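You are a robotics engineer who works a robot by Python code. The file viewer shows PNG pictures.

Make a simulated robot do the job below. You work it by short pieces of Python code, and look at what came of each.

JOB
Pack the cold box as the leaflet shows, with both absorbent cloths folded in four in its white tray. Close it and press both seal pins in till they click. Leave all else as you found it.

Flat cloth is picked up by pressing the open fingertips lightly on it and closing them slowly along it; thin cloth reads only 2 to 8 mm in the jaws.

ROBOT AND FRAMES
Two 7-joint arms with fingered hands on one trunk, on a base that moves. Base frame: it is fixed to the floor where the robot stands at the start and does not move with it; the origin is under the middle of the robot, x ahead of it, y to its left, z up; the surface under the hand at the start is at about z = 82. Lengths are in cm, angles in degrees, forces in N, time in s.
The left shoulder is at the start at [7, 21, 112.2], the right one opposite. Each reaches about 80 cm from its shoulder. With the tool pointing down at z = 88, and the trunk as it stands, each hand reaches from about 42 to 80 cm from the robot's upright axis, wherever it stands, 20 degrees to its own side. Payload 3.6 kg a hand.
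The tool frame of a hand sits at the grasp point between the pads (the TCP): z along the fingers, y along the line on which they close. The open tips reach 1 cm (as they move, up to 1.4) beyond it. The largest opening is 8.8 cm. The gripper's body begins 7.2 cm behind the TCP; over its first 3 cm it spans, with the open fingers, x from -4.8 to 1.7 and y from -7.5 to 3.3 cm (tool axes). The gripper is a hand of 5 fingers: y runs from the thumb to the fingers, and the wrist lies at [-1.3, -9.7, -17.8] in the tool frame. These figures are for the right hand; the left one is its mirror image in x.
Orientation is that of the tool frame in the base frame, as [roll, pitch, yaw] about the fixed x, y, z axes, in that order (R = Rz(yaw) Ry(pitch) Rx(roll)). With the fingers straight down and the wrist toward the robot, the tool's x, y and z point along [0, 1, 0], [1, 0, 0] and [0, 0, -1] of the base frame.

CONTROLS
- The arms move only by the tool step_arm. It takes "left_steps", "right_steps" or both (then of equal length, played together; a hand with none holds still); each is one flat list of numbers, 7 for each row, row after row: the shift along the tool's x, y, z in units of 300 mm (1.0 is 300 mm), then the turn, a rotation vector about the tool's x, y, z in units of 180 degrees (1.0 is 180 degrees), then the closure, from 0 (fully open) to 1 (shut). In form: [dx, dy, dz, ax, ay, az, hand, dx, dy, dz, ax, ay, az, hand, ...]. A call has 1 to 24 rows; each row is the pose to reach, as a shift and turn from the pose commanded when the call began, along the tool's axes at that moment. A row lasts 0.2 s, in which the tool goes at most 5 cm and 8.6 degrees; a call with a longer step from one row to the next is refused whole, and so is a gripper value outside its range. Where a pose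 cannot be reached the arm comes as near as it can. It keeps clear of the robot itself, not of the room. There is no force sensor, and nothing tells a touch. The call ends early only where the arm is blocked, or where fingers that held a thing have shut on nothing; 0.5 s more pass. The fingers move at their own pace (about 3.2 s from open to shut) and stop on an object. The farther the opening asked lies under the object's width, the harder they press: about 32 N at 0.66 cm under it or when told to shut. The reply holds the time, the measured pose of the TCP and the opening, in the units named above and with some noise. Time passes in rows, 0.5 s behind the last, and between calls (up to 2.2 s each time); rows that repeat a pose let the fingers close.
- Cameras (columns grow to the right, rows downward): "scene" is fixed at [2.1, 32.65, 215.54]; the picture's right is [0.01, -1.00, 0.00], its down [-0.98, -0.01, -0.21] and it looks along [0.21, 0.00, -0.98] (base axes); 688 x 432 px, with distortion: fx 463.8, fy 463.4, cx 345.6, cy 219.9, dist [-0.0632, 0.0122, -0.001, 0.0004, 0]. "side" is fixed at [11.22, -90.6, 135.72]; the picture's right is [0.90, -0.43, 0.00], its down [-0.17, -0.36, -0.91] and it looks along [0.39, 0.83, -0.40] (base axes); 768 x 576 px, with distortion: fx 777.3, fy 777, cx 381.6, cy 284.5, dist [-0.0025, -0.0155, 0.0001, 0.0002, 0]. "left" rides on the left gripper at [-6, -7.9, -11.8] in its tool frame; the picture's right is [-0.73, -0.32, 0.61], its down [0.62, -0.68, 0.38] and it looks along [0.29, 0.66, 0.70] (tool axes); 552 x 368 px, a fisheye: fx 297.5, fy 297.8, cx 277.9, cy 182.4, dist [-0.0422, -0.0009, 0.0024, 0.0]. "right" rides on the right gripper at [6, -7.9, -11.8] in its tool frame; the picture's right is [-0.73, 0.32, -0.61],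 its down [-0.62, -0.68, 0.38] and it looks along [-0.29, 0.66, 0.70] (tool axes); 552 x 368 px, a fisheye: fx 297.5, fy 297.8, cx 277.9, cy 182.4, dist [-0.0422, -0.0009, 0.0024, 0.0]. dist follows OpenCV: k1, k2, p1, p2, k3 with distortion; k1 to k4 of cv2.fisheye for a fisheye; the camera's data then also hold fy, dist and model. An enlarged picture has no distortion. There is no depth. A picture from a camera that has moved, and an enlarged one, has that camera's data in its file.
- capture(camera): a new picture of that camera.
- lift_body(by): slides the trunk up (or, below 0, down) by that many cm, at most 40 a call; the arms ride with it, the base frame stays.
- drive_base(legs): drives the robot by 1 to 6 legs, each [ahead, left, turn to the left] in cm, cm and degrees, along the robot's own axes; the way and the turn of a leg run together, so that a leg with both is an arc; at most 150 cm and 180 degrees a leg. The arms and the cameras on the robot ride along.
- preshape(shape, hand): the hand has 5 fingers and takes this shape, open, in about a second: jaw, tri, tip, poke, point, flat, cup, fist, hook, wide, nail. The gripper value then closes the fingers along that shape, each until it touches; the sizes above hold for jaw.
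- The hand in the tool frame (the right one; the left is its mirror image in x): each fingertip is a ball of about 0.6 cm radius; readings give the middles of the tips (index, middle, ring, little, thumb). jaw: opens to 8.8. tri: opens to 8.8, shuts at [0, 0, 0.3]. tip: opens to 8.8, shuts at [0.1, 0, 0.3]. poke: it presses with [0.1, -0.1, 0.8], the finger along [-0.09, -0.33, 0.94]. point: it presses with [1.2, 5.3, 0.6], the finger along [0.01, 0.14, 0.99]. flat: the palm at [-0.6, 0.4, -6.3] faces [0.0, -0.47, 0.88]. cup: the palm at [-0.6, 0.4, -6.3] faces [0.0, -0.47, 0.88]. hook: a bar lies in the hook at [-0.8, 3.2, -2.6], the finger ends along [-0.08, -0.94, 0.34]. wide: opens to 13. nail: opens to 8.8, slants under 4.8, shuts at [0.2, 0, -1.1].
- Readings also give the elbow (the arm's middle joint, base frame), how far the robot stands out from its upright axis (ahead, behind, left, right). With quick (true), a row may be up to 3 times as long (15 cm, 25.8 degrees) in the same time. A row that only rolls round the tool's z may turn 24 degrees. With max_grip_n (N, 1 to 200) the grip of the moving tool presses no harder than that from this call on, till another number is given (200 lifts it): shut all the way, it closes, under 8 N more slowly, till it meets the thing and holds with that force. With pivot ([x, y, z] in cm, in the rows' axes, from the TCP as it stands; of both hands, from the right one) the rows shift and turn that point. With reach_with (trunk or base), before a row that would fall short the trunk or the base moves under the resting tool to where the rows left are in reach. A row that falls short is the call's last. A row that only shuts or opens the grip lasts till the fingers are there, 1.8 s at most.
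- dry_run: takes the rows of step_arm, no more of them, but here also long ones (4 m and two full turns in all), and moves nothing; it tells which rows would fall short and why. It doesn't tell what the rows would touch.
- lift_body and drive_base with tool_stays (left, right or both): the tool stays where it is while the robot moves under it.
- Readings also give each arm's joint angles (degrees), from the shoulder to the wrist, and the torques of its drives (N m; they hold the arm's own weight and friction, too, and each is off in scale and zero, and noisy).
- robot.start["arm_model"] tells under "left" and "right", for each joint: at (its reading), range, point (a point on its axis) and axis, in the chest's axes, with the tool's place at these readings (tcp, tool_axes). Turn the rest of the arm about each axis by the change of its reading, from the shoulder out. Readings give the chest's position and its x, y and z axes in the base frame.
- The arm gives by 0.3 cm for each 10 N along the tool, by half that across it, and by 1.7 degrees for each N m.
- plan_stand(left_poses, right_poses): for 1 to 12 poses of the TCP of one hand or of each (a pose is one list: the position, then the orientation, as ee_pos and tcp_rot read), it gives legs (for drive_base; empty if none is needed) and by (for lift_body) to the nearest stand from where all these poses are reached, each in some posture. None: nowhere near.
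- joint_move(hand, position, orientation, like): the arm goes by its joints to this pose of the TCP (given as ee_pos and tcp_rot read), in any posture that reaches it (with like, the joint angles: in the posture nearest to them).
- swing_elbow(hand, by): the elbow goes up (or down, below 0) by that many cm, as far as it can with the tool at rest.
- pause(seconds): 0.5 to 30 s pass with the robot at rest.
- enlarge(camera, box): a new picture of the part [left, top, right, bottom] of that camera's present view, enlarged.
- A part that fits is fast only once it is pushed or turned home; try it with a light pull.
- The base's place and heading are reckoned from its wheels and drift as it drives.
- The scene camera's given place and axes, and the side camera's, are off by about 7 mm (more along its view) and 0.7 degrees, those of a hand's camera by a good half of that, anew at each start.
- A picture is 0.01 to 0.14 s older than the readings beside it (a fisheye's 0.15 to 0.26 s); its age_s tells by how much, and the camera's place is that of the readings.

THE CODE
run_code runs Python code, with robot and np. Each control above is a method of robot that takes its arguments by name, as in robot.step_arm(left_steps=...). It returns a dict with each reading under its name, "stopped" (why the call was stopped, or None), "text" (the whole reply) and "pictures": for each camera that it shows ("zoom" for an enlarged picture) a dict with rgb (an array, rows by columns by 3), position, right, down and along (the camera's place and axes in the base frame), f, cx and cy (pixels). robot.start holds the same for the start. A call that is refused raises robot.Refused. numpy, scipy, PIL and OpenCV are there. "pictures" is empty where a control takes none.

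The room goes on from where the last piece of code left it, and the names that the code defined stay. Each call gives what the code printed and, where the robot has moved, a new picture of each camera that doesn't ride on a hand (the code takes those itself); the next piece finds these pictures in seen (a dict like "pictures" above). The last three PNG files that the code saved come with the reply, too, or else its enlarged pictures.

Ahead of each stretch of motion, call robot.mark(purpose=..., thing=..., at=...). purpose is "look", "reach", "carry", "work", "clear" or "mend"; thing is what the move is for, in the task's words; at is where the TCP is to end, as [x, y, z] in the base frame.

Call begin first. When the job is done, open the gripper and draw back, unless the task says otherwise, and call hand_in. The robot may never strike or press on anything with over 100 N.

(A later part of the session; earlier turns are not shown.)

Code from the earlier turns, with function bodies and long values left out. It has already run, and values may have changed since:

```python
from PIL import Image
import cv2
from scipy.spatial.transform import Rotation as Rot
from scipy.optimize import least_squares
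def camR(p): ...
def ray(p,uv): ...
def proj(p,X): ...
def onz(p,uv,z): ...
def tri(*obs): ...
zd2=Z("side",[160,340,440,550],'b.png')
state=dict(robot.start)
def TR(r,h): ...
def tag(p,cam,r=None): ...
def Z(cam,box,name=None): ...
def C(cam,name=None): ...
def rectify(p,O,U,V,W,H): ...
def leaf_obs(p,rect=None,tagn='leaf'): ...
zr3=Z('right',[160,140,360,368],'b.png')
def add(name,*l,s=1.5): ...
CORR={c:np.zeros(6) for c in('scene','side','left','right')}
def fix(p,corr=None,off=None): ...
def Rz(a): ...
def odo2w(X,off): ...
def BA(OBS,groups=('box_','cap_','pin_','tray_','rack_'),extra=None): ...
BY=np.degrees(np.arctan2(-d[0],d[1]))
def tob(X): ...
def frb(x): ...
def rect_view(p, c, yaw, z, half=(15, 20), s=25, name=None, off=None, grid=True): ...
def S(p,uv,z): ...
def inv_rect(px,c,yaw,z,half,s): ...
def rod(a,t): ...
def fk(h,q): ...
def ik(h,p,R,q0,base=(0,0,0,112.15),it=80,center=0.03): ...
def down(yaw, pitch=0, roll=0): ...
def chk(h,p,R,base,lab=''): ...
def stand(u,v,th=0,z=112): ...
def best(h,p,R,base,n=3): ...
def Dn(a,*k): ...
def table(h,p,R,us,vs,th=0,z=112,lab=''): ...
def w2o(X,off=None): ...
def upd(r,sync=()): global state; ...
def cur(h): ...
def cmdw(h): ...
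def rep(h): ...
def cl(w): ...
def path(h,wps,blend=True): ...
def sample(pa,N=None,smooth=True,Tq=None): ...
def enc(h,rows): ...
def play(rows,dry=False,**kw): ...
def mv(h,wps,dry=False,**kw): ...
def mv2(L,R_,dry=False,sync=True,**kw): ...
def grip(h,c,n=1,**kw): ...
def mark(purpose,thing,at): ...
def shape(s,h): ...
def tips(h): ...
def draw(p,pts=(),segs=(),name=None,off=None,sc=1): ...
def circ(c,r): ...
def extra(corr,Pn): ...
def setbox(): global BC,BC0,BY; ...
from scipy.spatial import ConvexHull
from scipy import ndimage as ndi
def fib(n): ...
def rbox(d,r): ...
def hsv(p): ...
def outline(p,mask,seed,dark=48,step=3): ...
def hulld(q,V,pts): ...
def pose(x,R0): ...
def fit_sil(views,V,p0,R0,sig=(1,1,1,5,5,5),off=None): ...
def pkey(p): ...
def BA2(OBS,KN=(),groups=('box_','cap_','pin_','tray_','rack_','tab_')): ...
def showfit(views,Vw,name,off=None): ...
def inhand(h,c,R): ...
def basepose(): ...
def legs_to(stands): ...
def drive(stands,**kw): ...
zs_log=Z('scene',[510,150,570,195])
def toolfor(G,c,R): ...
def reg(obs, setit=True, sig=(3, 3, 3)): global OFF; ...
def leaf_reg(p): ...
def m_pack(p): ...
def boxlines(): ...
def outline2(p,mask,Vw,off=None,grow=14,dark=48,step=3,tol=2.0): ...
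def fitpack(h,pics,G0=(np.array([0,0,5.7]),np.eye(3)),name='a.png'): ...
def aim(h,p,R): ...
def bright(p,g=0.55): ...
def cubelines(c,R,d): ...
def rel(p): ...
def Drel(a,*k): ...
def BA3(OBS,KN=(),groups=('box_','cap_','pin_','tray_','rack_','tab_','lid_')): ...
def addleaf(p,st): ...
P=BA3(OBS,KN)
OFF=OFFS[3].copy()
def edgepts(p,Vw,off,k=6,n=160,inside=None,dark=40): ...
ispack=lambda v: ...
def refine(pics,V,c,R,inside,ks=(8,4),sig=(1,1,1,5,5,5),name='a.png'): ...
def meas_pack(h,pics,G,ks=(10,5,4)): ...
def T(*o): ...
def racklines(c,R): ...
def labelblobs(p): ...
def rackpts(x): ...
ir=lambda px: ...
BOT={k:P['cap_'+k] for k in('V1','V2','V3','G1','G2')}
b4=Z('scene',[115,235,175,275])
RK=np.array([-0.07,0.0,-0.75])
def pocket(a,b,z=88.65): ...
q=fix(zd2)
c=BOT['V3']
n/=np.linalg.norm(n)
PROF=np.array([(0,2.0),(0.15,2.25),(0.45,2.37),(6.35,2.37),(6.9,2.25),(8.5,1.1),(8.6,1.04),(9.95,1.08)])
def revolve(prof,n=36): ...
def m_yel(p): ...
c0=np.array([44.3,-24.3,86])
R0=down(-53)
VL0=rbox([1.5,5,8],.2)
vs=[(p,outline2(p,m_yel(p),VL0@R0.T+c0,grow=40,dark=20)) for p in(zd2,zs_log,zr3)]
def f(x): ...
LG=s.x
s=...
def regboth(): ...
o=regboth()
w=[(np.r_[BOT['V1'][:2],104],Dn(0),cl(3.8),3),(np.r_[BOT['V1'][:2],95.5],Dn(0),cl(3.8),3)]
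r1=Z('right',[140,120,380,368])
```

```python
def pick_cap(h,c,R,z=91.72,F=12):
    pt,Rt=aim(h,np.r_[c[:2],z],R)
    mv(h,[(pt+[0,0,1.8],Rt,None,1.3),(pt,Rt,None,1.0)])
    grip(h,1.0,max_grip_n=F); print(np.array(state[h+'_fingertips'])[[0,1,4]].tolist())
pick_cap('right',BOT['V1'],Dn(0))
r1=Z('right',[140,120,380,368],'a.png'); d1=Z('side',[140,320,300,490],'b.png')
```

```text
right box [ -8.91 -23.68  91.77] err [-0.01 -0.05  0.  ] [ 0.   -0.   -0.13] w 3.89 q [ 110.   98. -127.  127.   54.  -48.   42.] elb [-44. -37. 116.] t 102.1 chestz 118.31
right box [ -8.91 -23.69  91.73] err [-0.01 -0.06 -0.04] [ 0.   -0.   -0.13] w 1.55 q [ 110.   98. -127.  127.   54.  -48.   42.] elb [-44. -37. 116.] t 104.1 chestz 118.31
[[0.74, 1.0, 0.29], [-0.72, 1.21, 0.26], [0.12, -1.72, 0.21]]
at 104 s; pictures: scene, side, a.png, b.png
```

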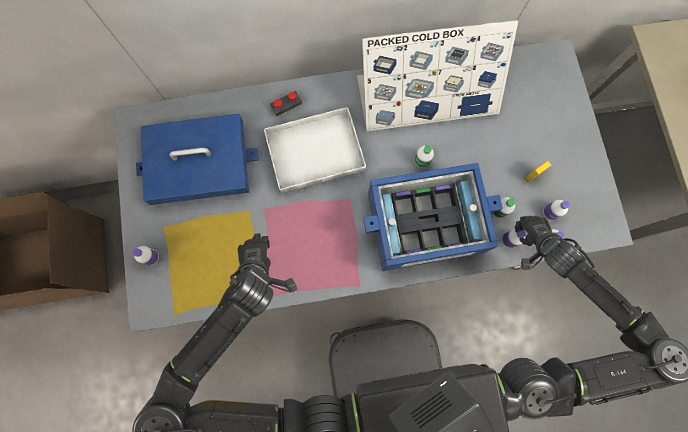

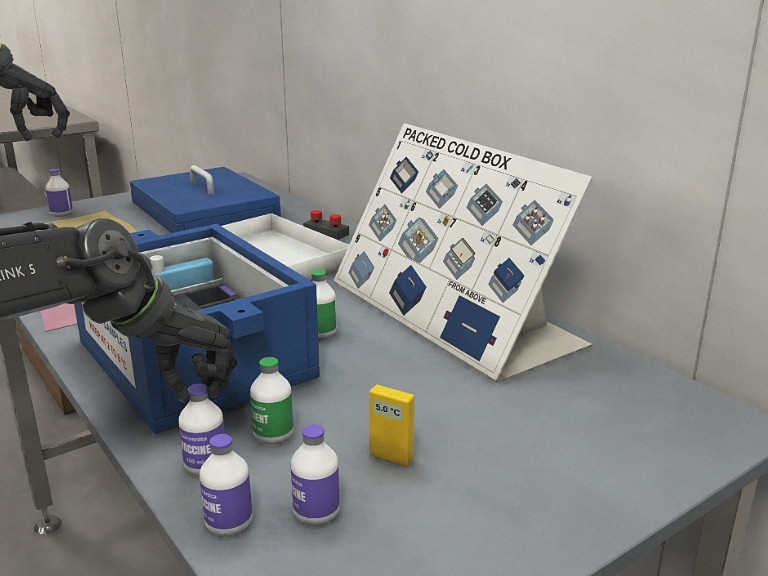

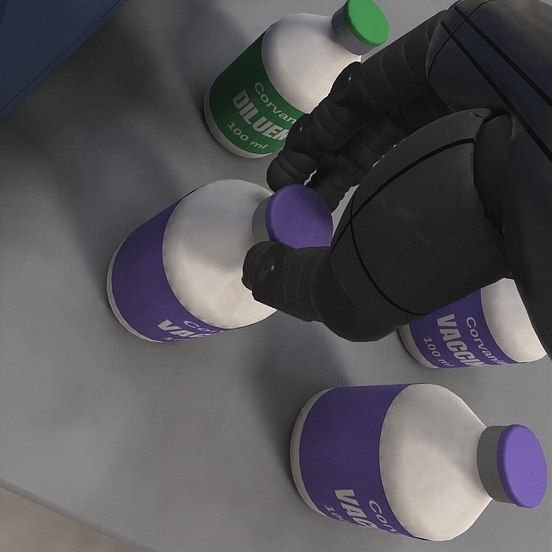

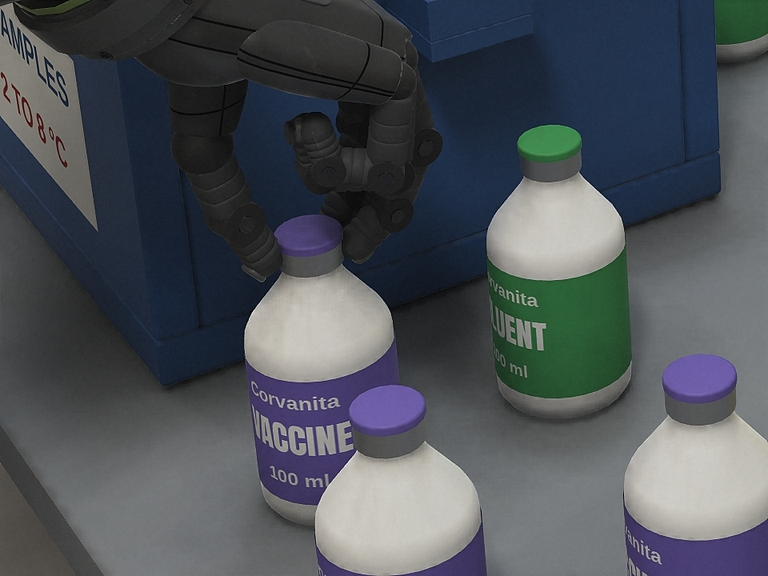

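```python
def m_lab(p,col):
    h=hsv(p)
    if col=='V': return (h[...,0]>116)&(h[...,0]<145)&(h[...,1]>55)&(h[...,2]>22)
    return (h[...,0]>45)&(h[...,0]<85)&(h[...,1]>80)&(h[...,2]>18)
BZ=np.diag([1,-1,-1.])   # bottle axes (z up) in tool axes
VB=revolve(PROF[:5]); VLAB=revolve([(1.0,2.39),(5.9,2.39)],60)
def botlines(b,R): return [circ([0,0,z],r)@R.T+b for z,r in((0.0,2.0),(0.45,2.37),(1.0,2.39),(5.9,2.39),(9.95,1.08))]
def over(h,pk,R,z=107.2):
    pc,Rc=cmdw(h); t=np.r_[pk[:2],z]+R@[0,0.2,0]
    d=t-pc; d[2]=0; d/=np.linalg.norm(d)
    return [(pc+[0,0,1.5],None,None,1.2),(np.r_[pc[:2],z-2],None,None,3.5),(np.r_[pc[:2],z+0.6]+2.5*d,None,None,3),(t+[0,0,0.6]-2*d,R,None,3.2),(t,R,None,1.5)]
pk=pocket(1,-1); mark('carry','vaccine bottle',np.r_[pk[:2],93.9])
mv('right',over('right',pk,Dn(0))); print(np.array(state['right_fingertips'])[[0,1,4]].tolist())
def zoomat(cam,X,rad):
    p=fix(C(cam),off=OFF); X=np.array(X); uv=proj(p,X+rad*np.r_[np.eye(3),-np.eye(3)]); H_,W_=p['rgb'].shape[:2]
    lo=np.clip(uv.min(0),0,[W_,H_]); hi=np.clip(uv.max(0),0,[W_,H_]); return Z(cam,[lo[0],lo[1],hi[0],hi[1]])
tp_,tR=cur('right'); b0=tp_+tR@[0,-0.2,9.72]; R0=tR@BZ
pics=[zoomat(c,b0+[0,0,5],7) for c in('right','side','scene')]
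ims=[draw(bright(p,.7),[],botlines(b0,R0),off=OFF) for p in pics]
def montage(ims,name):
    Hh=max(i.shape[0] for i in ims); im=Image.fromarray(np.hstack([cv2.copyMakeBorder(i,0,Hh-i.shape[0],0,0,0) for i in ims])); im.thumbnail((1560,1000)); im.save(name)
montage(ims,'a.png')
```

```text
right box [  5.36  -6.   107.18] err [ 0.08 -0.12 -0.02] [ 0.02 -0.1  -0.06] w 1.44 q [ 111.   53. -104.  110.   71.  -68.   61.] elb [-23. -29. 125.] t 108.1 chestz 118.27
[[0.74, 1.0, 0.29], [-0.72, 1.21, 0.26], [0.0, -1.56, 0.24]]
at 108 s; pictures: scene, side, a.png
```

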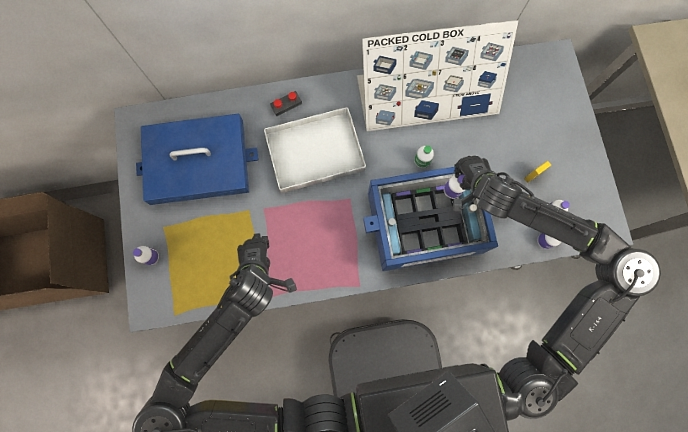

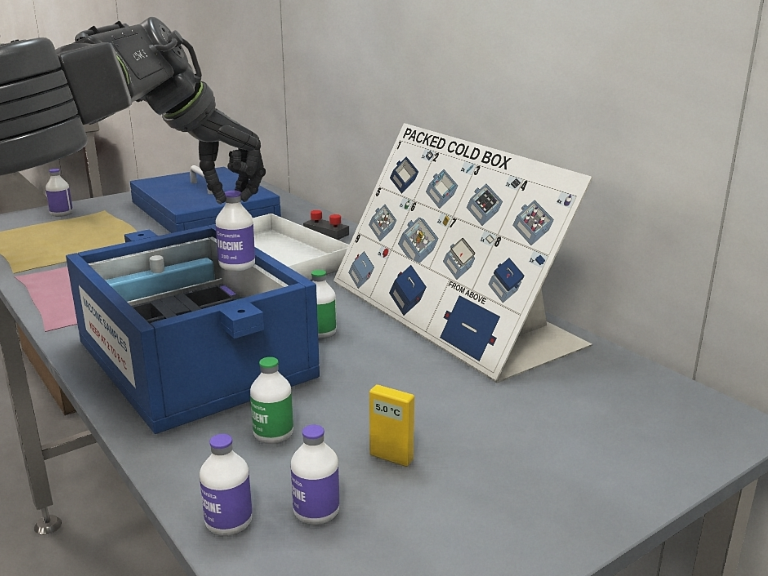

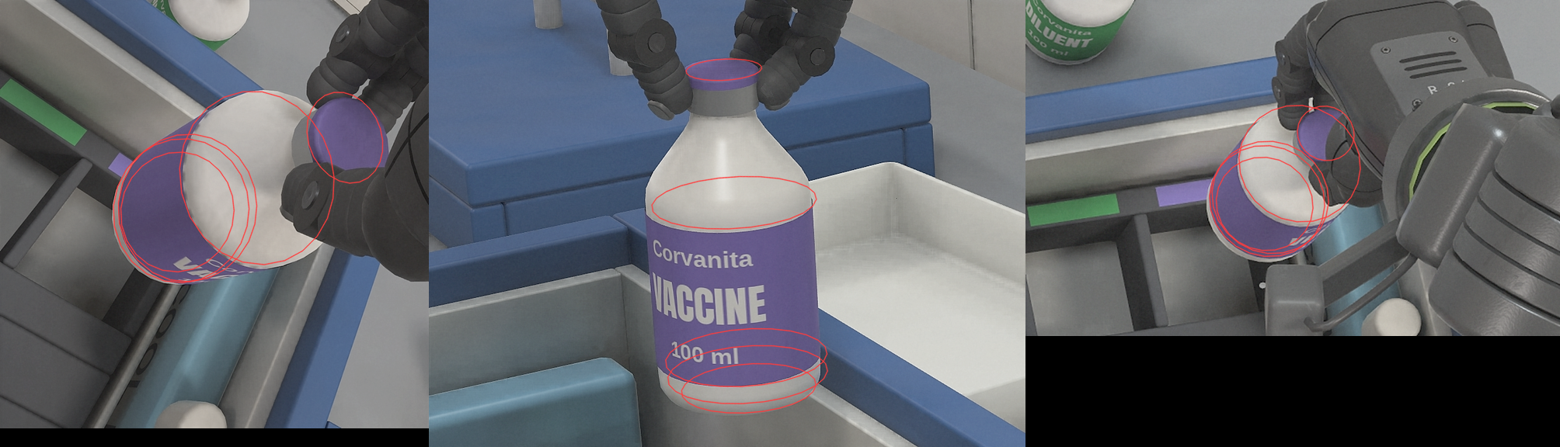

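```python
CT=circ([0,0,5.9],2.39); CTd=revolve([(5.9,2.39)],90)
def fitbot(h,pics,col,G0=None,name='a.png',grow=22):
    tp_,tR=cur(h); G0=G0 or (np.array([0,-0.15,9.72]),BZ); b0=tp_+tR@G0[0]; R0=tR@G0[1]; data=[]
    for p in pics:
        q=fix(p,off=OFF); uv=proj(q,VLAB@R0.T+b0); hl=uv[ConvexHull(uv).vertices]; rg=np.zeros(p['rgb'].shape[:2],np.uint8); cv2.fillPoly(rg,[np.round(hl).astype(np.int32)],1)
        m=ndi.binary_opening(ndi.binary_closing(m_lab(p,col),iterations=1),iterations=2); lab,n=ndi.label(m)
        if not n: continue
        sc=[((lab==i)&(rg>0)).sum() for i in range(1,n+1)]; m=ndi.binary_fill_holes(lab==1+np.argmax(sc))
        if max(sc)<300: continue
        c=max(cv2.findContours(m.astype(np.uint8),cv2.RETR_EXTERNAL,cv2.CHAIN_APPROX_NONE)[0],key=len)[::3,0,:]
        hv=hsv(p); dk=ndi.binary_dilation((hv[...,2]<50)&(hv[...,1]<60)&~m,iterations=3)
        c=np.array([x for x in c if 2<x[0]<m.shape[1]-3 and 2<x[1]<m.shape[0]-3 and not(dk[x[1],x[0]] and False)],float)
        data.append((p,q,c,np.linalg.norm(b0-q['position'])/q['f']))
    top0=b0+R0@[0,0,9.5]
    def ps(x):
        R=Rot.from_rotvec(np.radians([x[3],x[4],0])).as_matrix()@R0; return top0+x[:3]-R@[0,0,9.5],R
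    def dist(q,c,b,R):
        d1=hulld(q,VLAB@R.T+b,c); d2=hulld(q,CTd@R.T+b,c)-1.0
        return np.where(np.abs(d1)<np.abs(d2),d1,d2)
    x=np.zeros(5)
    for fs in(4,1.5,0.8):
        def f(x):
            b,R=ps(x); return np.concatenate([dist(q,c,b,R)*k/0.03 for p,q,c,k in data]+[x/[.05,.05,.03,3,3]])
        x=least_squares(f,x,loss='cauchy',f_scale=fs,x_scale=[1,1,1,6,6]).x
    b,R=ps(x); G=(tR.T@(b-tp_),tR.T@R)
    print('bottom',tob(b),'cap',tob(b+R@[0,0,9.5]),'in hand',G[0],'inl',[np.round(np.mean(np.abs(dist(q,c,b,R))*k<.06),2) for p,q,c,k in data])
    ims=[]
    for p,q,c,k in data:
        im=draw(bright(p,.7),[],botlines(b,R)[1:],off=OFF)
        for u in c: im[int(u[1]),int(u[0])]=(255,255,0)
        ims.append(im)
    montage(ims,name); return G
fitbot('right',pics[:1],'V'); fitbot('right',pics[1:],'V'); G=fitbot('right',pics,'V')
Rrk=Rz(BY+RK[2]+90); r1=Z('right',[60,120,330,368]); draw(bright(r1,.5),[],racklines(pocket(0,0),Rrk)+boxlines()[:3]+[circ(P['box_holeL'],.48)],'b.png',off=OFF,sc=1.6);
```

```text
bottom [ 5.1  -5.98 97.65] cap [  5.03  -6.11 107.15] in hand [ 0.02 -0.27  9.53] inl [np.float64(0.78)]
bottom [ 5.07 -5.79 97.44] cap [  4.92  -6.02 106.94] in hand [ 0.22 -0.3   9.74] inl [np.float64(0.58), np.float64(0.56)]
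bottom [ 4.98 -5.74 97.52] cap [  5.11  -6.27 107.01] in hand [ 0.27 -0.4   9.66] inl [np.float64(0.44), np.float64(0.52), np.float64(0.37)]
at 108 s; pictures: a.png, b.png
```

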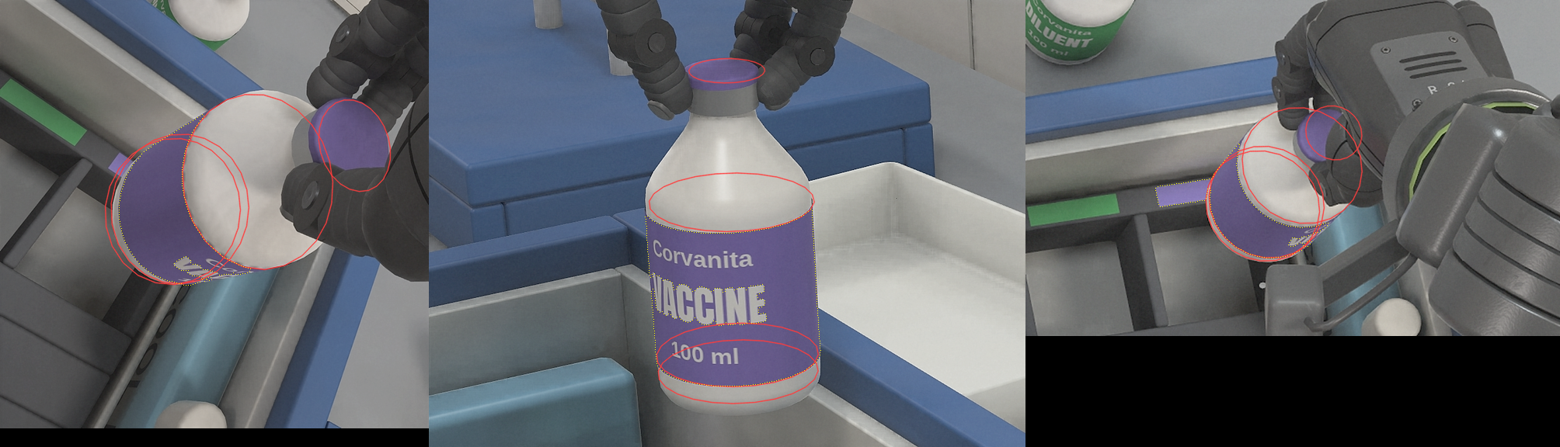

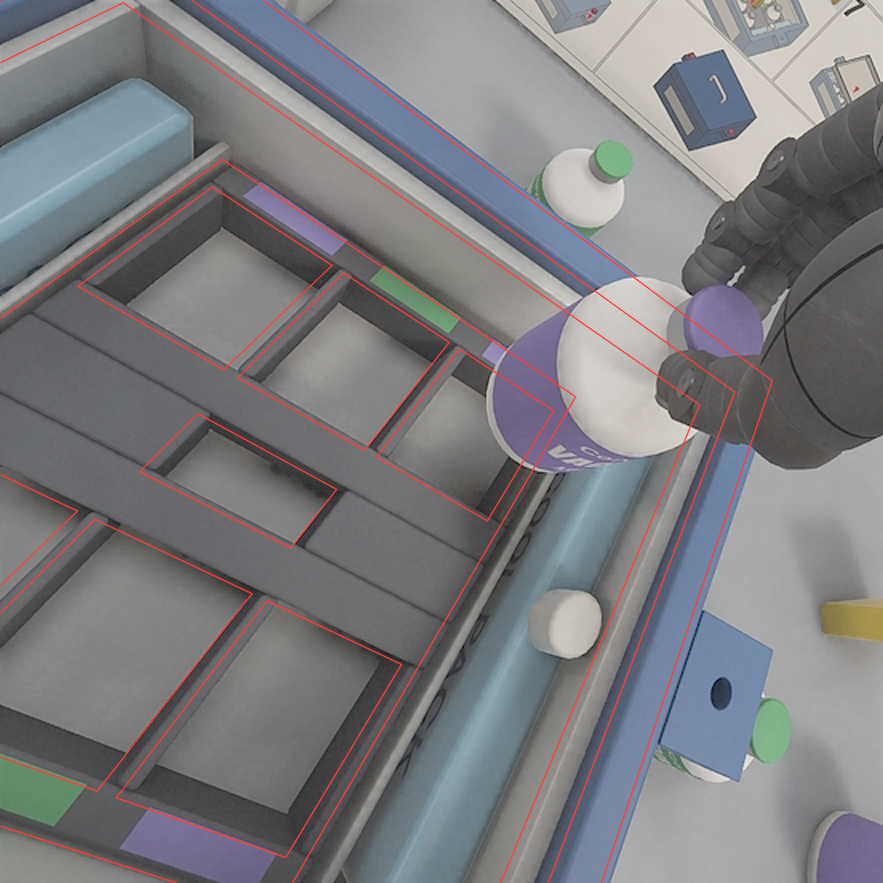

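```python
def labelrects(rk=None):
    rk=RK if rk is None else rk; L=[]
    for a in(1,-1):
        for b in(1,0,-1):
            q=np.array([[7.98*a,5.79*b+2,0],[8.92*a,5.79*b+2,0],[8.92*a,5.79*b-2,0],[7.98*a,5.79*b-2,0]])@Rz(rk[2]).T+[rk[0],rk[1],88.66]
            L.append((frb(q),'G' if b==0 else 'V'))
    return L
def labelpts(p,off,grow=12):
    q=fix(p,off=off); out=[]; M={c:m_lab(p,c) for c in'VG'}
    for i,(X,c) in enumerate(labelrects()):
        if ((X-q['position'])@q['along']).min()<2: continue
        uv=proj(q,X); rg=np.zeros(p['rgb'].shape[:2],np.uint8); cv2.fillPoly(rg,[np.round(np.clip(uv,-5000,5000)).astype(np.int32)],1)
        if rg.sum()<60: continue
        big=cv2.dilate(rg,np.ones((2*grow+1,2*grow+1),np.uint8))>0; hv=hsv(p)
        m=M[c]&big
        if m.sum()<50: continue
        vmed=np.median(hv[...,2][M[c]&(rg>0)]) if (M[c]&(rg>0)).sum()>20 else 0
        m=ndi.binary_opening(m&(hv[...,2]>0.72*vmed)&(vmed>0))
        if m.sum()<50: continue
        cs=max(cv2.findContours(m.astype(np.uint8),cv2.RETR_EXTERNAL,cv2.CHAIN_APPROX_NONE)[0],key=len)[::2,0,:]
        cs=cs[(cs[:,0]>2)&(cs[:,1]>2)&(cs[:,0]<m.shape[1]-3)&(cs[:,1]<m.shape[0]-3)]
        if len(cs)>8: out.append((i,cs.astype(float)))
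    return out
def reg_rack(p,name=None,setit=True,sig=(.5,.5,.3)):
    global OFF
    D=labelpts(p,OFF); LR=labelrects(); x0=np.r_[OFF,np.zeros(6)]; x=x0.copy()
    def f(x):
        q=fix(p,{p['cam']:CORR[p['cam']]+x[3:9]},off=x[:3])
        return np.concatenate([hulld(q,LR[i][0],c)/3 for i,c in D]+[(x-x0)/np.r_[sig,.03,.03,.03,.06,.06,.06]])
    for fs in(2,.7,.4): x=least_squares(f,x,loss='cauchy',f_scale=fs).x
    print('OFF',x[:3],'labels',[(i,len(c)) for i,c in D],'med',np.median(np.abs(f(x)))*3)
    if setit: OFF=x[:3].copy()
    if name: draw(bright(p,.5),[],racklines(pocket(0,0),Rz(BY+RK[2]+90))+boxlines()[:3]+[circ(P['box_holeL'],.48),circ(P['box_holeR'],.48)],name,off=x[:3],sc=1.5)
def fit_rack(p):
    global RK
    D=labelpts(p,OFF); q=fix(p,off=OFF); x=RK.copy()
    f=lambda x:np.concatenate([hulld(q,labelrects(x)[i][0],c) for i,c in D])
    for fs in(4,1.5,1): x=least_squares(f,x,loss='cauchy',f_scale=fs).x
    print('rack',x,[(i,len(c)) for i,c in D]); RK=x
s1=Z('scene',[380,160,500,270]); fit_rack(s1)
OFF_leaf=OFF.copy(); reg_rack(r1,'b.png')
fitbot('right',pics[:1],'V'); G=fitbot('right',pics,'V'); print(tob(pocket(1,-1)))
```

```text
rack [-0.04 -0.01 -0.73] [(0, 62), (1, 62), (2, 86), (3, 60), (4, 59), (5, 58)]
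OFF [-0.92 -0.2  -0.42] labels [(0, 63), (1, 56), (2, 92), (4, 52), (5, 87)] med 0.543361051932326
bottom [ 5.02 -5.66 97.65] cap [  4.95  -5.8  107.15] in hand [ 0.02 -0.27  9.53] inl [np.float64(0.78)]
bottom [ 5.1  -5.69 97.37] cap [  5.03  -5.91 106.87] in hand [-0.   -0.19  9.81] inl [np.float64(0.79), np.float64(0.48), np.float64(0.23)]
[ 5.13 -5.88 88.65]
at 108 s; pictures: b.png, a.png
```

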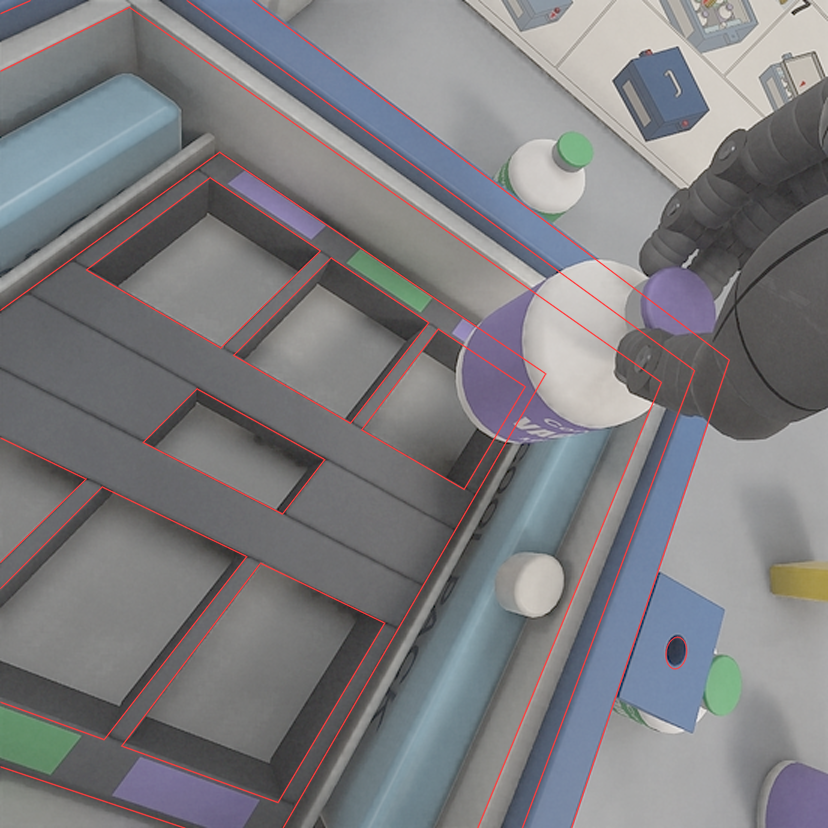

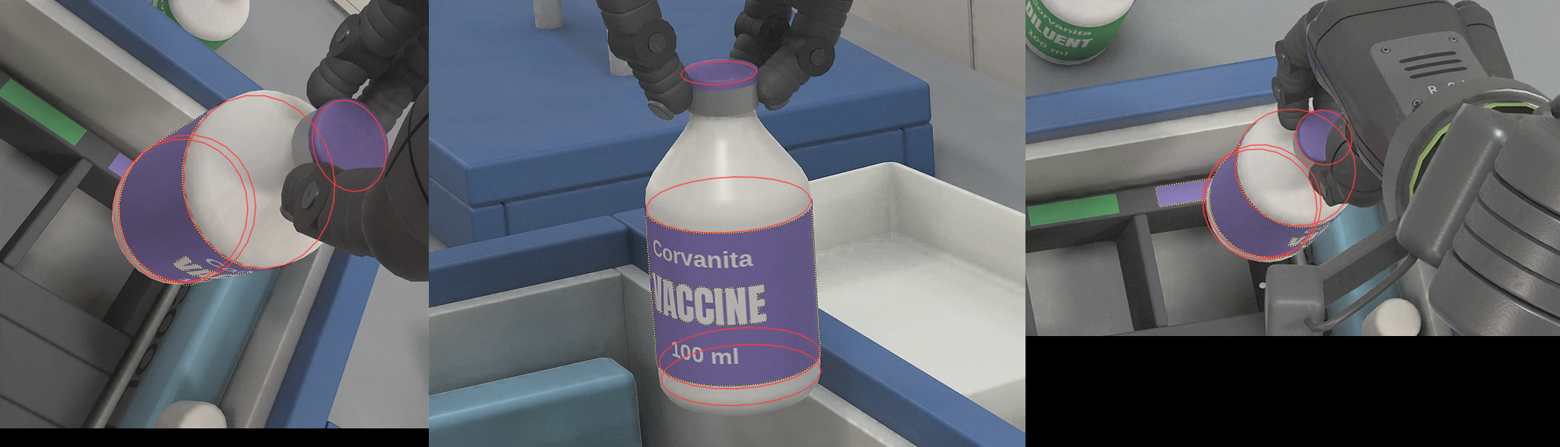

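```python
def goto_bot(h,G,pk,zb,v=2.5):
    tp_,tR=cur(h); b=tp_+tR@G[0]; pc,Rc=cmdw(h); d=np.r_[pk[:2],zb]-b
    return pc+d
pk=pocket(1,-1); G=(np.array([0,-0.22,9.72]),G[1])
pt=goto_bot('right',G,pk,89.2)
mv('right',[(pt+[0,0,5],None,None,2.5),(pt,None,None,2)]); print(np.array(state['right_fingertips'])[[0,1,4]].tolist())
r1=Z('right',[60,120,330,368]); reg_rack(r1,'b.png',sig=(.2,.2,.1))
tp_,tR=cur('right'); pics=[zoomat(c,tp_+[0,0,-5],7) for c in('right','scene')]
G=fitbot('right',pics[:1],'V',G); print(tob(pk))
```

```text
right box [ 5.33 -5.8  98.9 ] err [ 0.05 -0.04 -0.04] [ 0.02 -0.1   0.04] w 1.44 q [ 104.   53. -109.  111.   60.  -61.   68.] elb [-22. -29. 122.] t 109.7 chestz 118.16
[[0.74, 1.0, 0.29], [-0.79, 1.16, 0.34], [0.0, -1.56, 0.24]]
OFF [-0.91 -0.29 -0.41] labels [(0, 81), (1, 70), (2, 44)] med 0.377607038112302
bottom [ 5.   -5.79 89.65] cap [ 4.87 -5.92 99.15] in hand [ 0.1  -0.34  9.25] inl [np.float64(0.73)]
[ 5.13 -5.88 88.65]
at 110 s; pictures: scene, side, b.png, a.png
```

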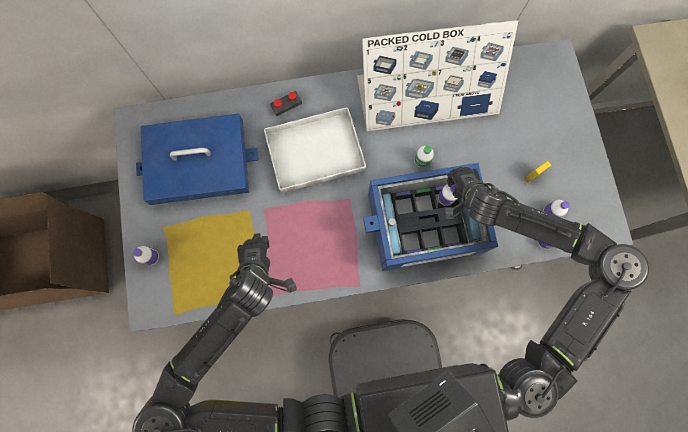

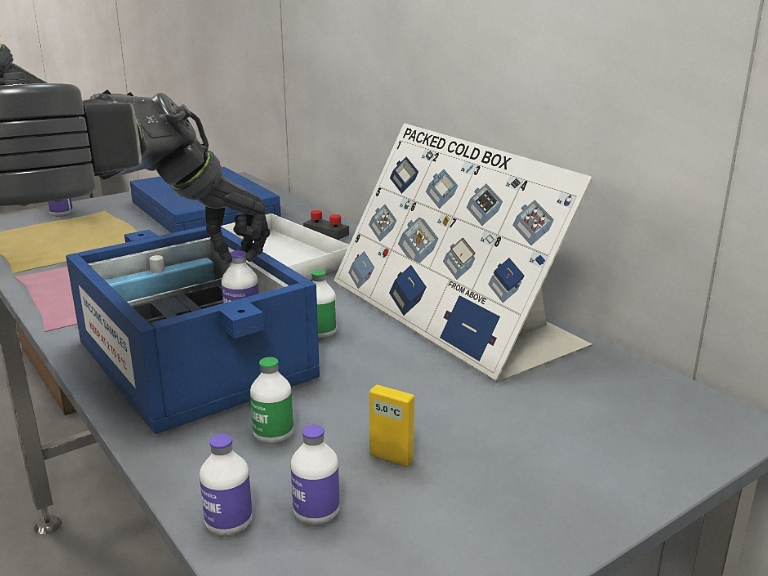

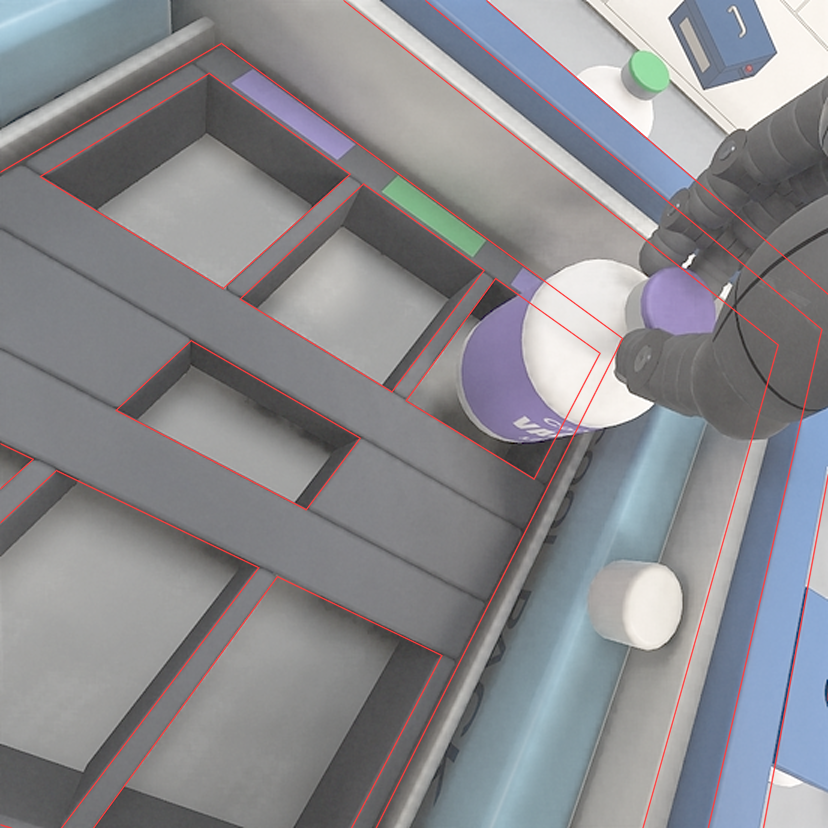

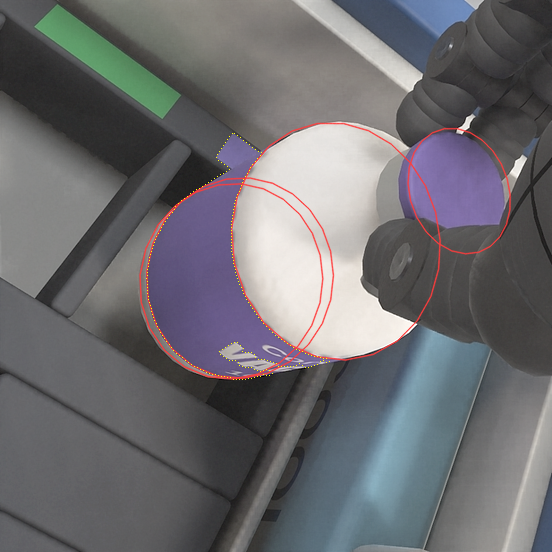

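```python
def insert(h,dz,dxy=(0,0)):
    pc,Rc=cmdw(h); d=Rz(BY)@[dxy[0],dxy[1],0]
    r=mv(h,[(pc+d+[0,0,-0.3],None,None,0.5),(pc+d+[0,0,-1.4],None,None,0.7),(pc+d+[0,0,-dz+0.7],None,None,1.4),(pc+d+[0,0,-dz],None,None,0.6)])
    print(np.array(state[h+'_fingertips'])[[0,1,4]].tolist()); return r
insert('right',cur('right')[0][2]-93.87)
r1=Z('right',[140,120,380,368],'a.png'); d1=Z('side',[170,230,300,330],'b.png')
```

```text
right box [ 5.32 -5.96 93.99] err [ 0.06 -0.1   0.08] [ 0.02 -0.1   0.04] w 1.44 q [  97.   53. -111.  110.   52.  -57.   71.] elb [-22. -29. 120.] t 111.5 chestz 118.16
[[0.62, 0.88, 0.3], [-0.91, 1.15, 0.32], [0.0, -1.56, 0.24]]
at 111 s; pictures: scene, side, a.png, b.png
```

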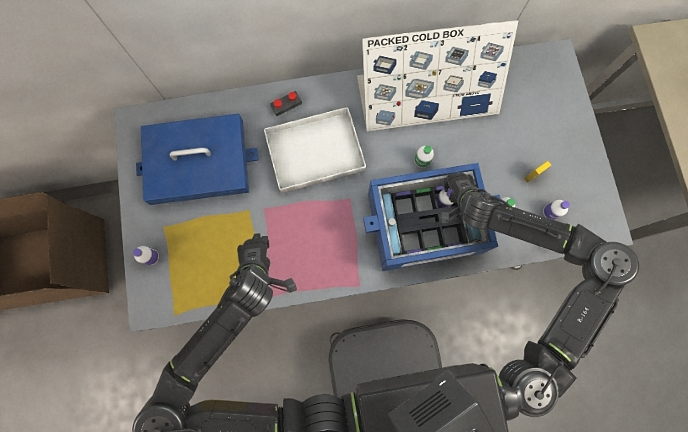

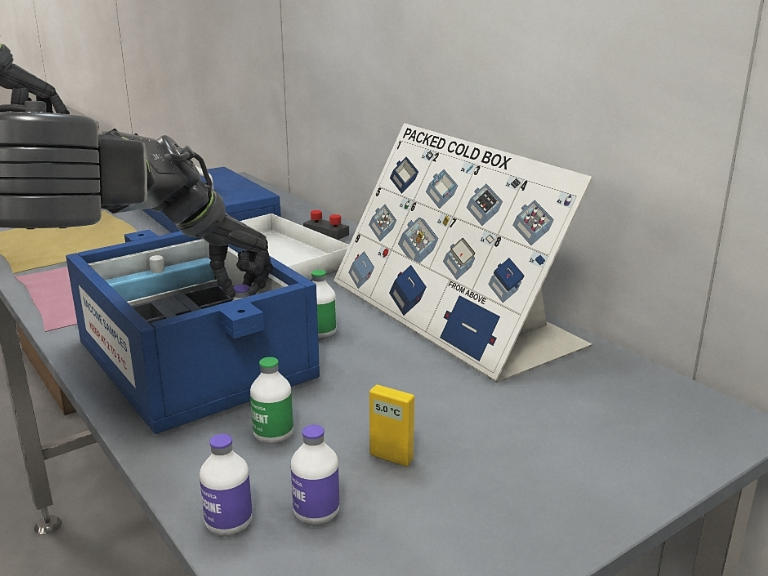

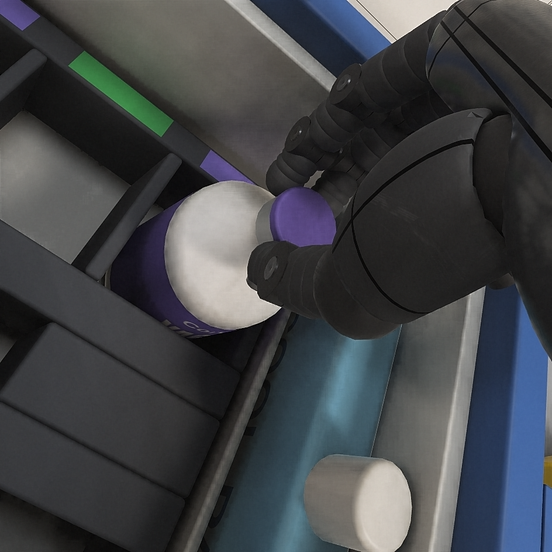

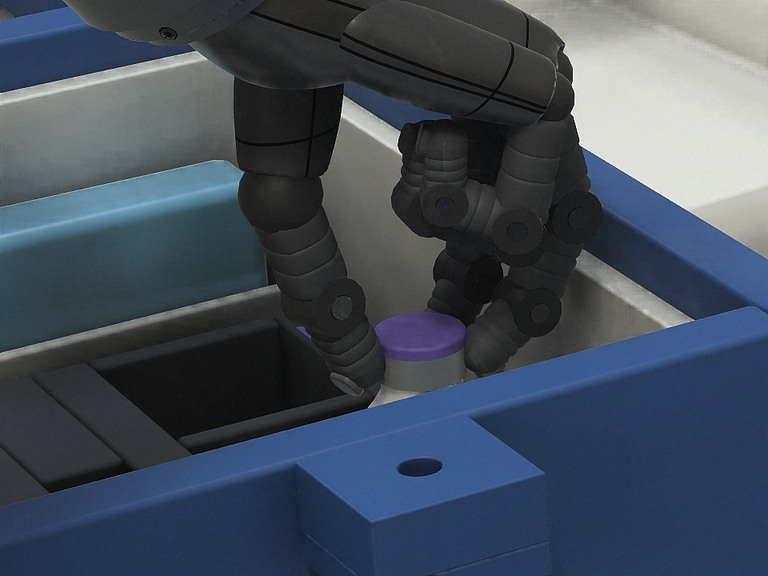

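```python
def release(h,w=3.0):
    grip(h,cl(w))
def to_next(h,c,R,zt=100.5,z=95.3):
    pc,Rc=cmdw(h); t=np.r_[c[:2],z]+R@[0,0.2,0]; d=t-pc; d[2]=0; d/=np.linalg.norm(d)
    return [(pc+[0,0,2],None,None,1.5),(np.r_[pc[:2],zt-1.5],None,None,3),(np.r_[pc[:2],zt]+2*d,None,cl(3.8),3.5),(np.r_[t[:2],zt]-2*d,R,None,4),(np.r_[t[:2],zt-2],R,None,3),(t,R,None,2)]
def findcap(h,c,col,name='a.png',z=91.95,r=1.08):
    p=zoomat(h,np.r_[c[:2],z],3.2); q=fix(p,off=OFF); m=ndi.binary_opening(m_lab(p,col) if isinstance(col,str) else col(p),iterations=2); lab,n=ndi.label(m); u=proj(q,np.r_[c[:2],z])
    ys,xs=np.nonzero(lab); i=np.argmin((ys-u[1])**2+(xs-u[0])**2); m=lab==lab[ys[i],xs[i]]
    cs=max(cv2.findContours(m.astype(np.uint8),cv2.RETR_EXTERNAL,cv2.CHAIN_APPROX_NONE)[0],key=len)[::2,0,:].astype(float)
    V=revolve([(-0.04,r),(-0.3,r)],60); x=np.array(c[:2],float)
    f=lambda x:hulld(q,V+[x[0],x[1],z],cs)
    for fs in(8,3,1.5): x=least_squares(f,x,loss='cauchy',f_scale=fs).x
    print('cap at',tob([x[0],x[1],z]),'shift',x-c[:2],'med',np.median(np.abs(f(x))))
    draw(bright(p,.7),[],[circ([x[0],x[1],z],r)],name,off=OFF); return np.r_[x,z]
mark('clear','vaccine bottle',np.r_[cur('right')[0][:2],100]); release('right')
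mark('reach','vaccine bottle',np.r_[BOT['V2'][:2],91.7])
OFF_box=OFF.copy()
mv('right',to_next('right',BOT['V2'],Dn(0)))
cp=findcap('right',BOT['V2'],'V'); Z('scene',[380,160,500,270],'b.png');
```

```text
right box [ 5.29 -5.94 93.92] err [ 0.03 -0.09  0.01] [ 0.02 -0.1  -0.06] w 3.02 q [  97.   53. -111.  110.   52.  -57.   71.] elb [-22. -29. 120.] t 113.0 chestz 118.16
right box [-11.03 -34.19  95.26] err [ 0.01 -0.04 -0.04] [ 0.   -0.    0.18] w 3.74 q [ 108.  109. -113.  114.   78.  -50.    8.] elb [-49. -36. 115.] t 117.3 chestz 118.17
cap at [-11.27 -34.07  91.95] shift [-0.05  0.08] med 98.18804917101647
at 117 s; pictures: scene, side, a.png, b.png
```

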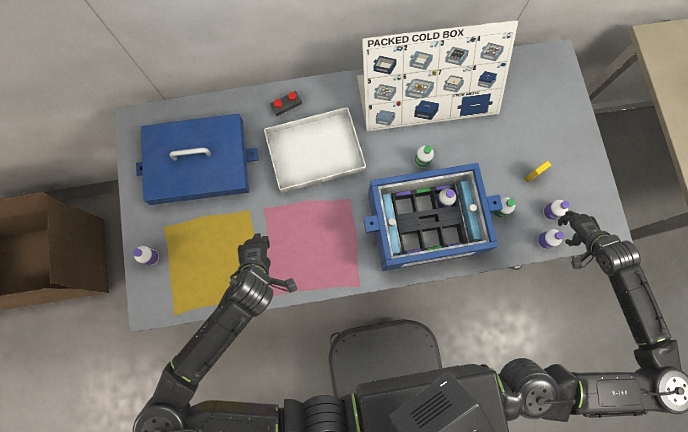

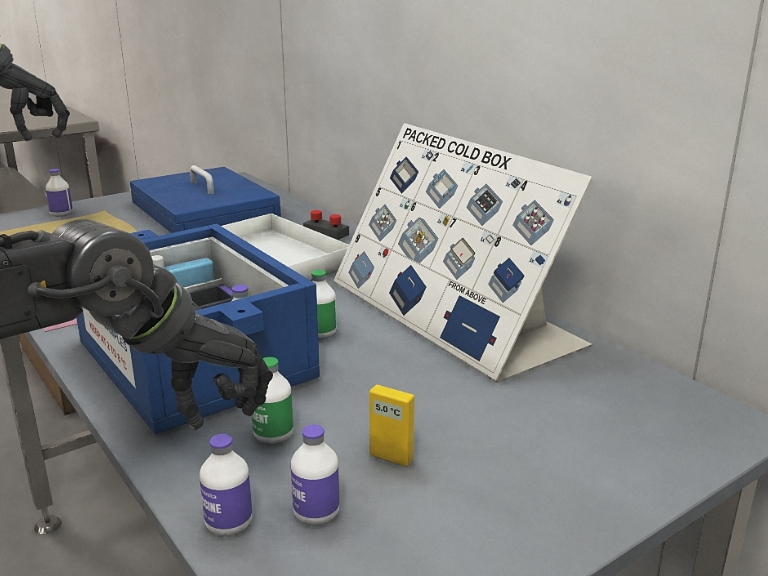

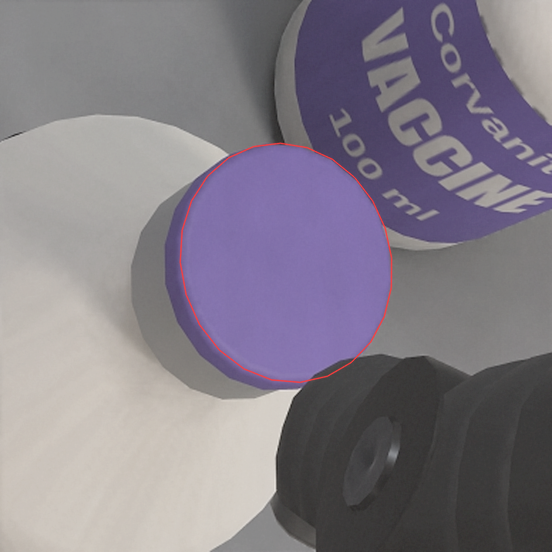

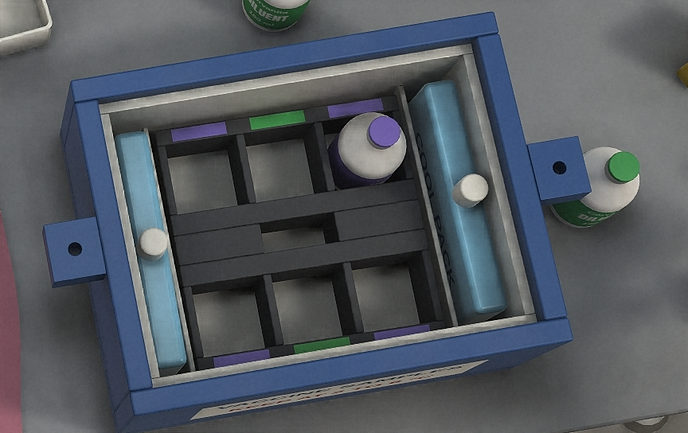

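```python
VLAB=revolve([(1.0,2.39),(5.83,2.39)],60); CTd=revolve([(5.83,2.39)],90)
def fitbot(h,pics,col,name='a.png'):
    tp_,tR=cur(h); ft=np.array(state[h+'_fingertips']); cx=(ft[0,0]+ft[1,0]+2*ft[4,0])/4
    b0=tp_+tR@[cx,-0.15,9.72]; R0=tR@BZ; data=[]
    for p in pics:
        q=fix(p,off=OFF); uv=proj(q,VLAB@R0.T+b0); hl=uv[ConvexHull(uv).vertices]; rg=np.zeros(p['rgb'].shape[:2],np.uint8); cv2.fillPoly(rg,[np.round(hl).astype(np.int32)],1)
        m=ndi.binary_opening(ndi.binary_closing(m_lab(p,col),iterations=1),iterations=2); lab,n=ndi.label(m)
        if not n: continue
        sc=[((lab==i)&(rg>0)).sum() for i in range(1,n+1)]; m=ndi.binary_fill_holes(lab==1+np.argmax(sc))
        if max(sc)<300: continue
        c=max(cv2.findContours(m.astype(np.uint8),cv2.RETR_EXTERNAL,cv2.CHAIN_APPROX_NONE)[0],key=len)[::3,0,:]
        c=np.array([x for x in c if 2<x[0]<m.shape[1]-3 and 2<x[1]<m.shape[0]-3],float)
        data.append((p,q,c,np.linalg.norm(b0-q['position'])/q['f']))
    top0=b0+R0@[0,0,9.5]
    def ps(x):
        R=Rot.from_rotvec(np.radians([x[3],x[4],0])).as_matrix()@R0; return top0+x[:3]-R@[0,0,9.5],R
    def dist(q,c,b,R):
        d1=hulld(q,VLAB@R.T+b,c); d2=hulld(q,CTd@R.T+b,c)-1.0
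        return np.where(np.abs(d1)<np.abs(d2),d1,d2)
    x=np.zeros(5)
    for fs in(.4,.12,.04):
        def f(x):
            b,R=ps(x); d=np.concatenate([dist(q,c,b,R)*k for p,q,c,k in data])
            return np.r_[np.sign(d)*np.sqrt(np.log1p((d/fs)**2))*fs/0.1,x/[.2,.2,.02,5,5]]
        x=least_squares(f,x,x_scale=[1,1,1,6,6]).x
    b,R=ps(x); G=(tR.T@(b-tp_),tR.T@R)
    print('bottom',tob(b),'cap',tob(b+R@[0,0,9.5]),'in hand',G[0],'inl',[np.round(np.mean(np.abs(dist(q,c,b,R))*k<.06),2) for p,q,c,k in data])
    ims=[]
    for p,q,c,k in data:
        im=draw(bright(p,.7),[],botlines(b,R)[1:],off=OFF)
        for u in c: im[int(u[1]),int(u[0])]=(255,255,0)
        ims.append(im)
    montage(ims,name); return b,R
def carry_bot(h,pk,R,zb=90.0):
    w=over(h,pk,R); t=w[-1][0]; w[-1]=(t+[0,0,-1],R,None,2.5); w.append((np.r_[t[:2],zb+9.72],R,None,2.2)); return w
def check_bot(h,pk,col):
    print(np.array(state[h+'_fingertips'])[[0,1,4]].tolist())
    r1=Z(h,[40,100,330,368] if h=='right' else [222,100,512,368]); reg_rack(r1,'b.png',sig=(.3,.3,.15))
    tp_,tR=cur(h); pics=[zoomat(c,tp_+[0,0,-5],7) for c in(h,)]
    b,R=fitbot(h,pics,col); d=(tob(pk)-tob(b))[:2]; print('to go',d); return d
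pick_cap('right',cp+Dn(0)@[0,0.2,0],Dn(0))
pk=pocket(-1,-1); mark('carry','vaccine bottle',np.r_[pk[:2],93.9])
w=carry_bot('right',pk,Dn(0)); r=mv('right',w,dry=True)
if 'every row' in r['text'] and 1.2<state['right_width']<1.9:
    mv('right',w); d=check_bot('right',pk,'V')
```

```text
right box [-11.07 -34.08  91.74] err [ 0.01 -0.05 -0.02] [ 0.    0.   -0.13] w 3.74 q [ 105.  107. -117.  113.   74.  -43.   11.] elb [-48. -36. 115.] t 118.7 chestz 118.17
right box [-11.05 -34.09  91.73] err [ 0.03 -0.06 -0.03] [ 0.    0.   -0.13] w 1.44 q [ 105.  107. -117.  113.   74.  -43.   11.] elb [-48. -36. 115.] t 120.8 chestz 118.17
[[0.73, 1.2, 0.31], [-0.75, 1.24, 0.25], [-0.01, -1.68, 0.31]]
19 rows; every row is in reach
right fingertips at the last pose, as now bent (base frame): [[27.2, 3.4, 99.4], [27.5, 2.0, 99.4], [26.0, 0.3, 104.8], [26.1, -0.6, 105.3], [24.6, 2.2, 99.4]]
right box [-5.18 -5.75 99.68] err [-0.01 -0.01 -0.04] [-0.    0.   -0.32] w 1.4 q [ 109.   64. -112.  135.   55.  -70.   79.] elb [-27. -33. 122.] t 125.2 chestz 118.27
[[0.81, 1.21, 0.27], [-0.72, 1.13, 0.36], [-0.01, -1.55, 0.3]]
OFF [-0.89 -0.31 -0.43] labels [(0, 46), (1, 41), (2, 32), (3, 63)] med 0.4980875509404825
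bottom [-5.16 -5.55 89.96] cap [-5.32 -5.71 99.46] in hand [0.21 0.01 9.72] inl [np.float64(0.65)]
to go [-0.21 -0.19]
at 125 s; pictures: scene, side, b.png, a.png
```

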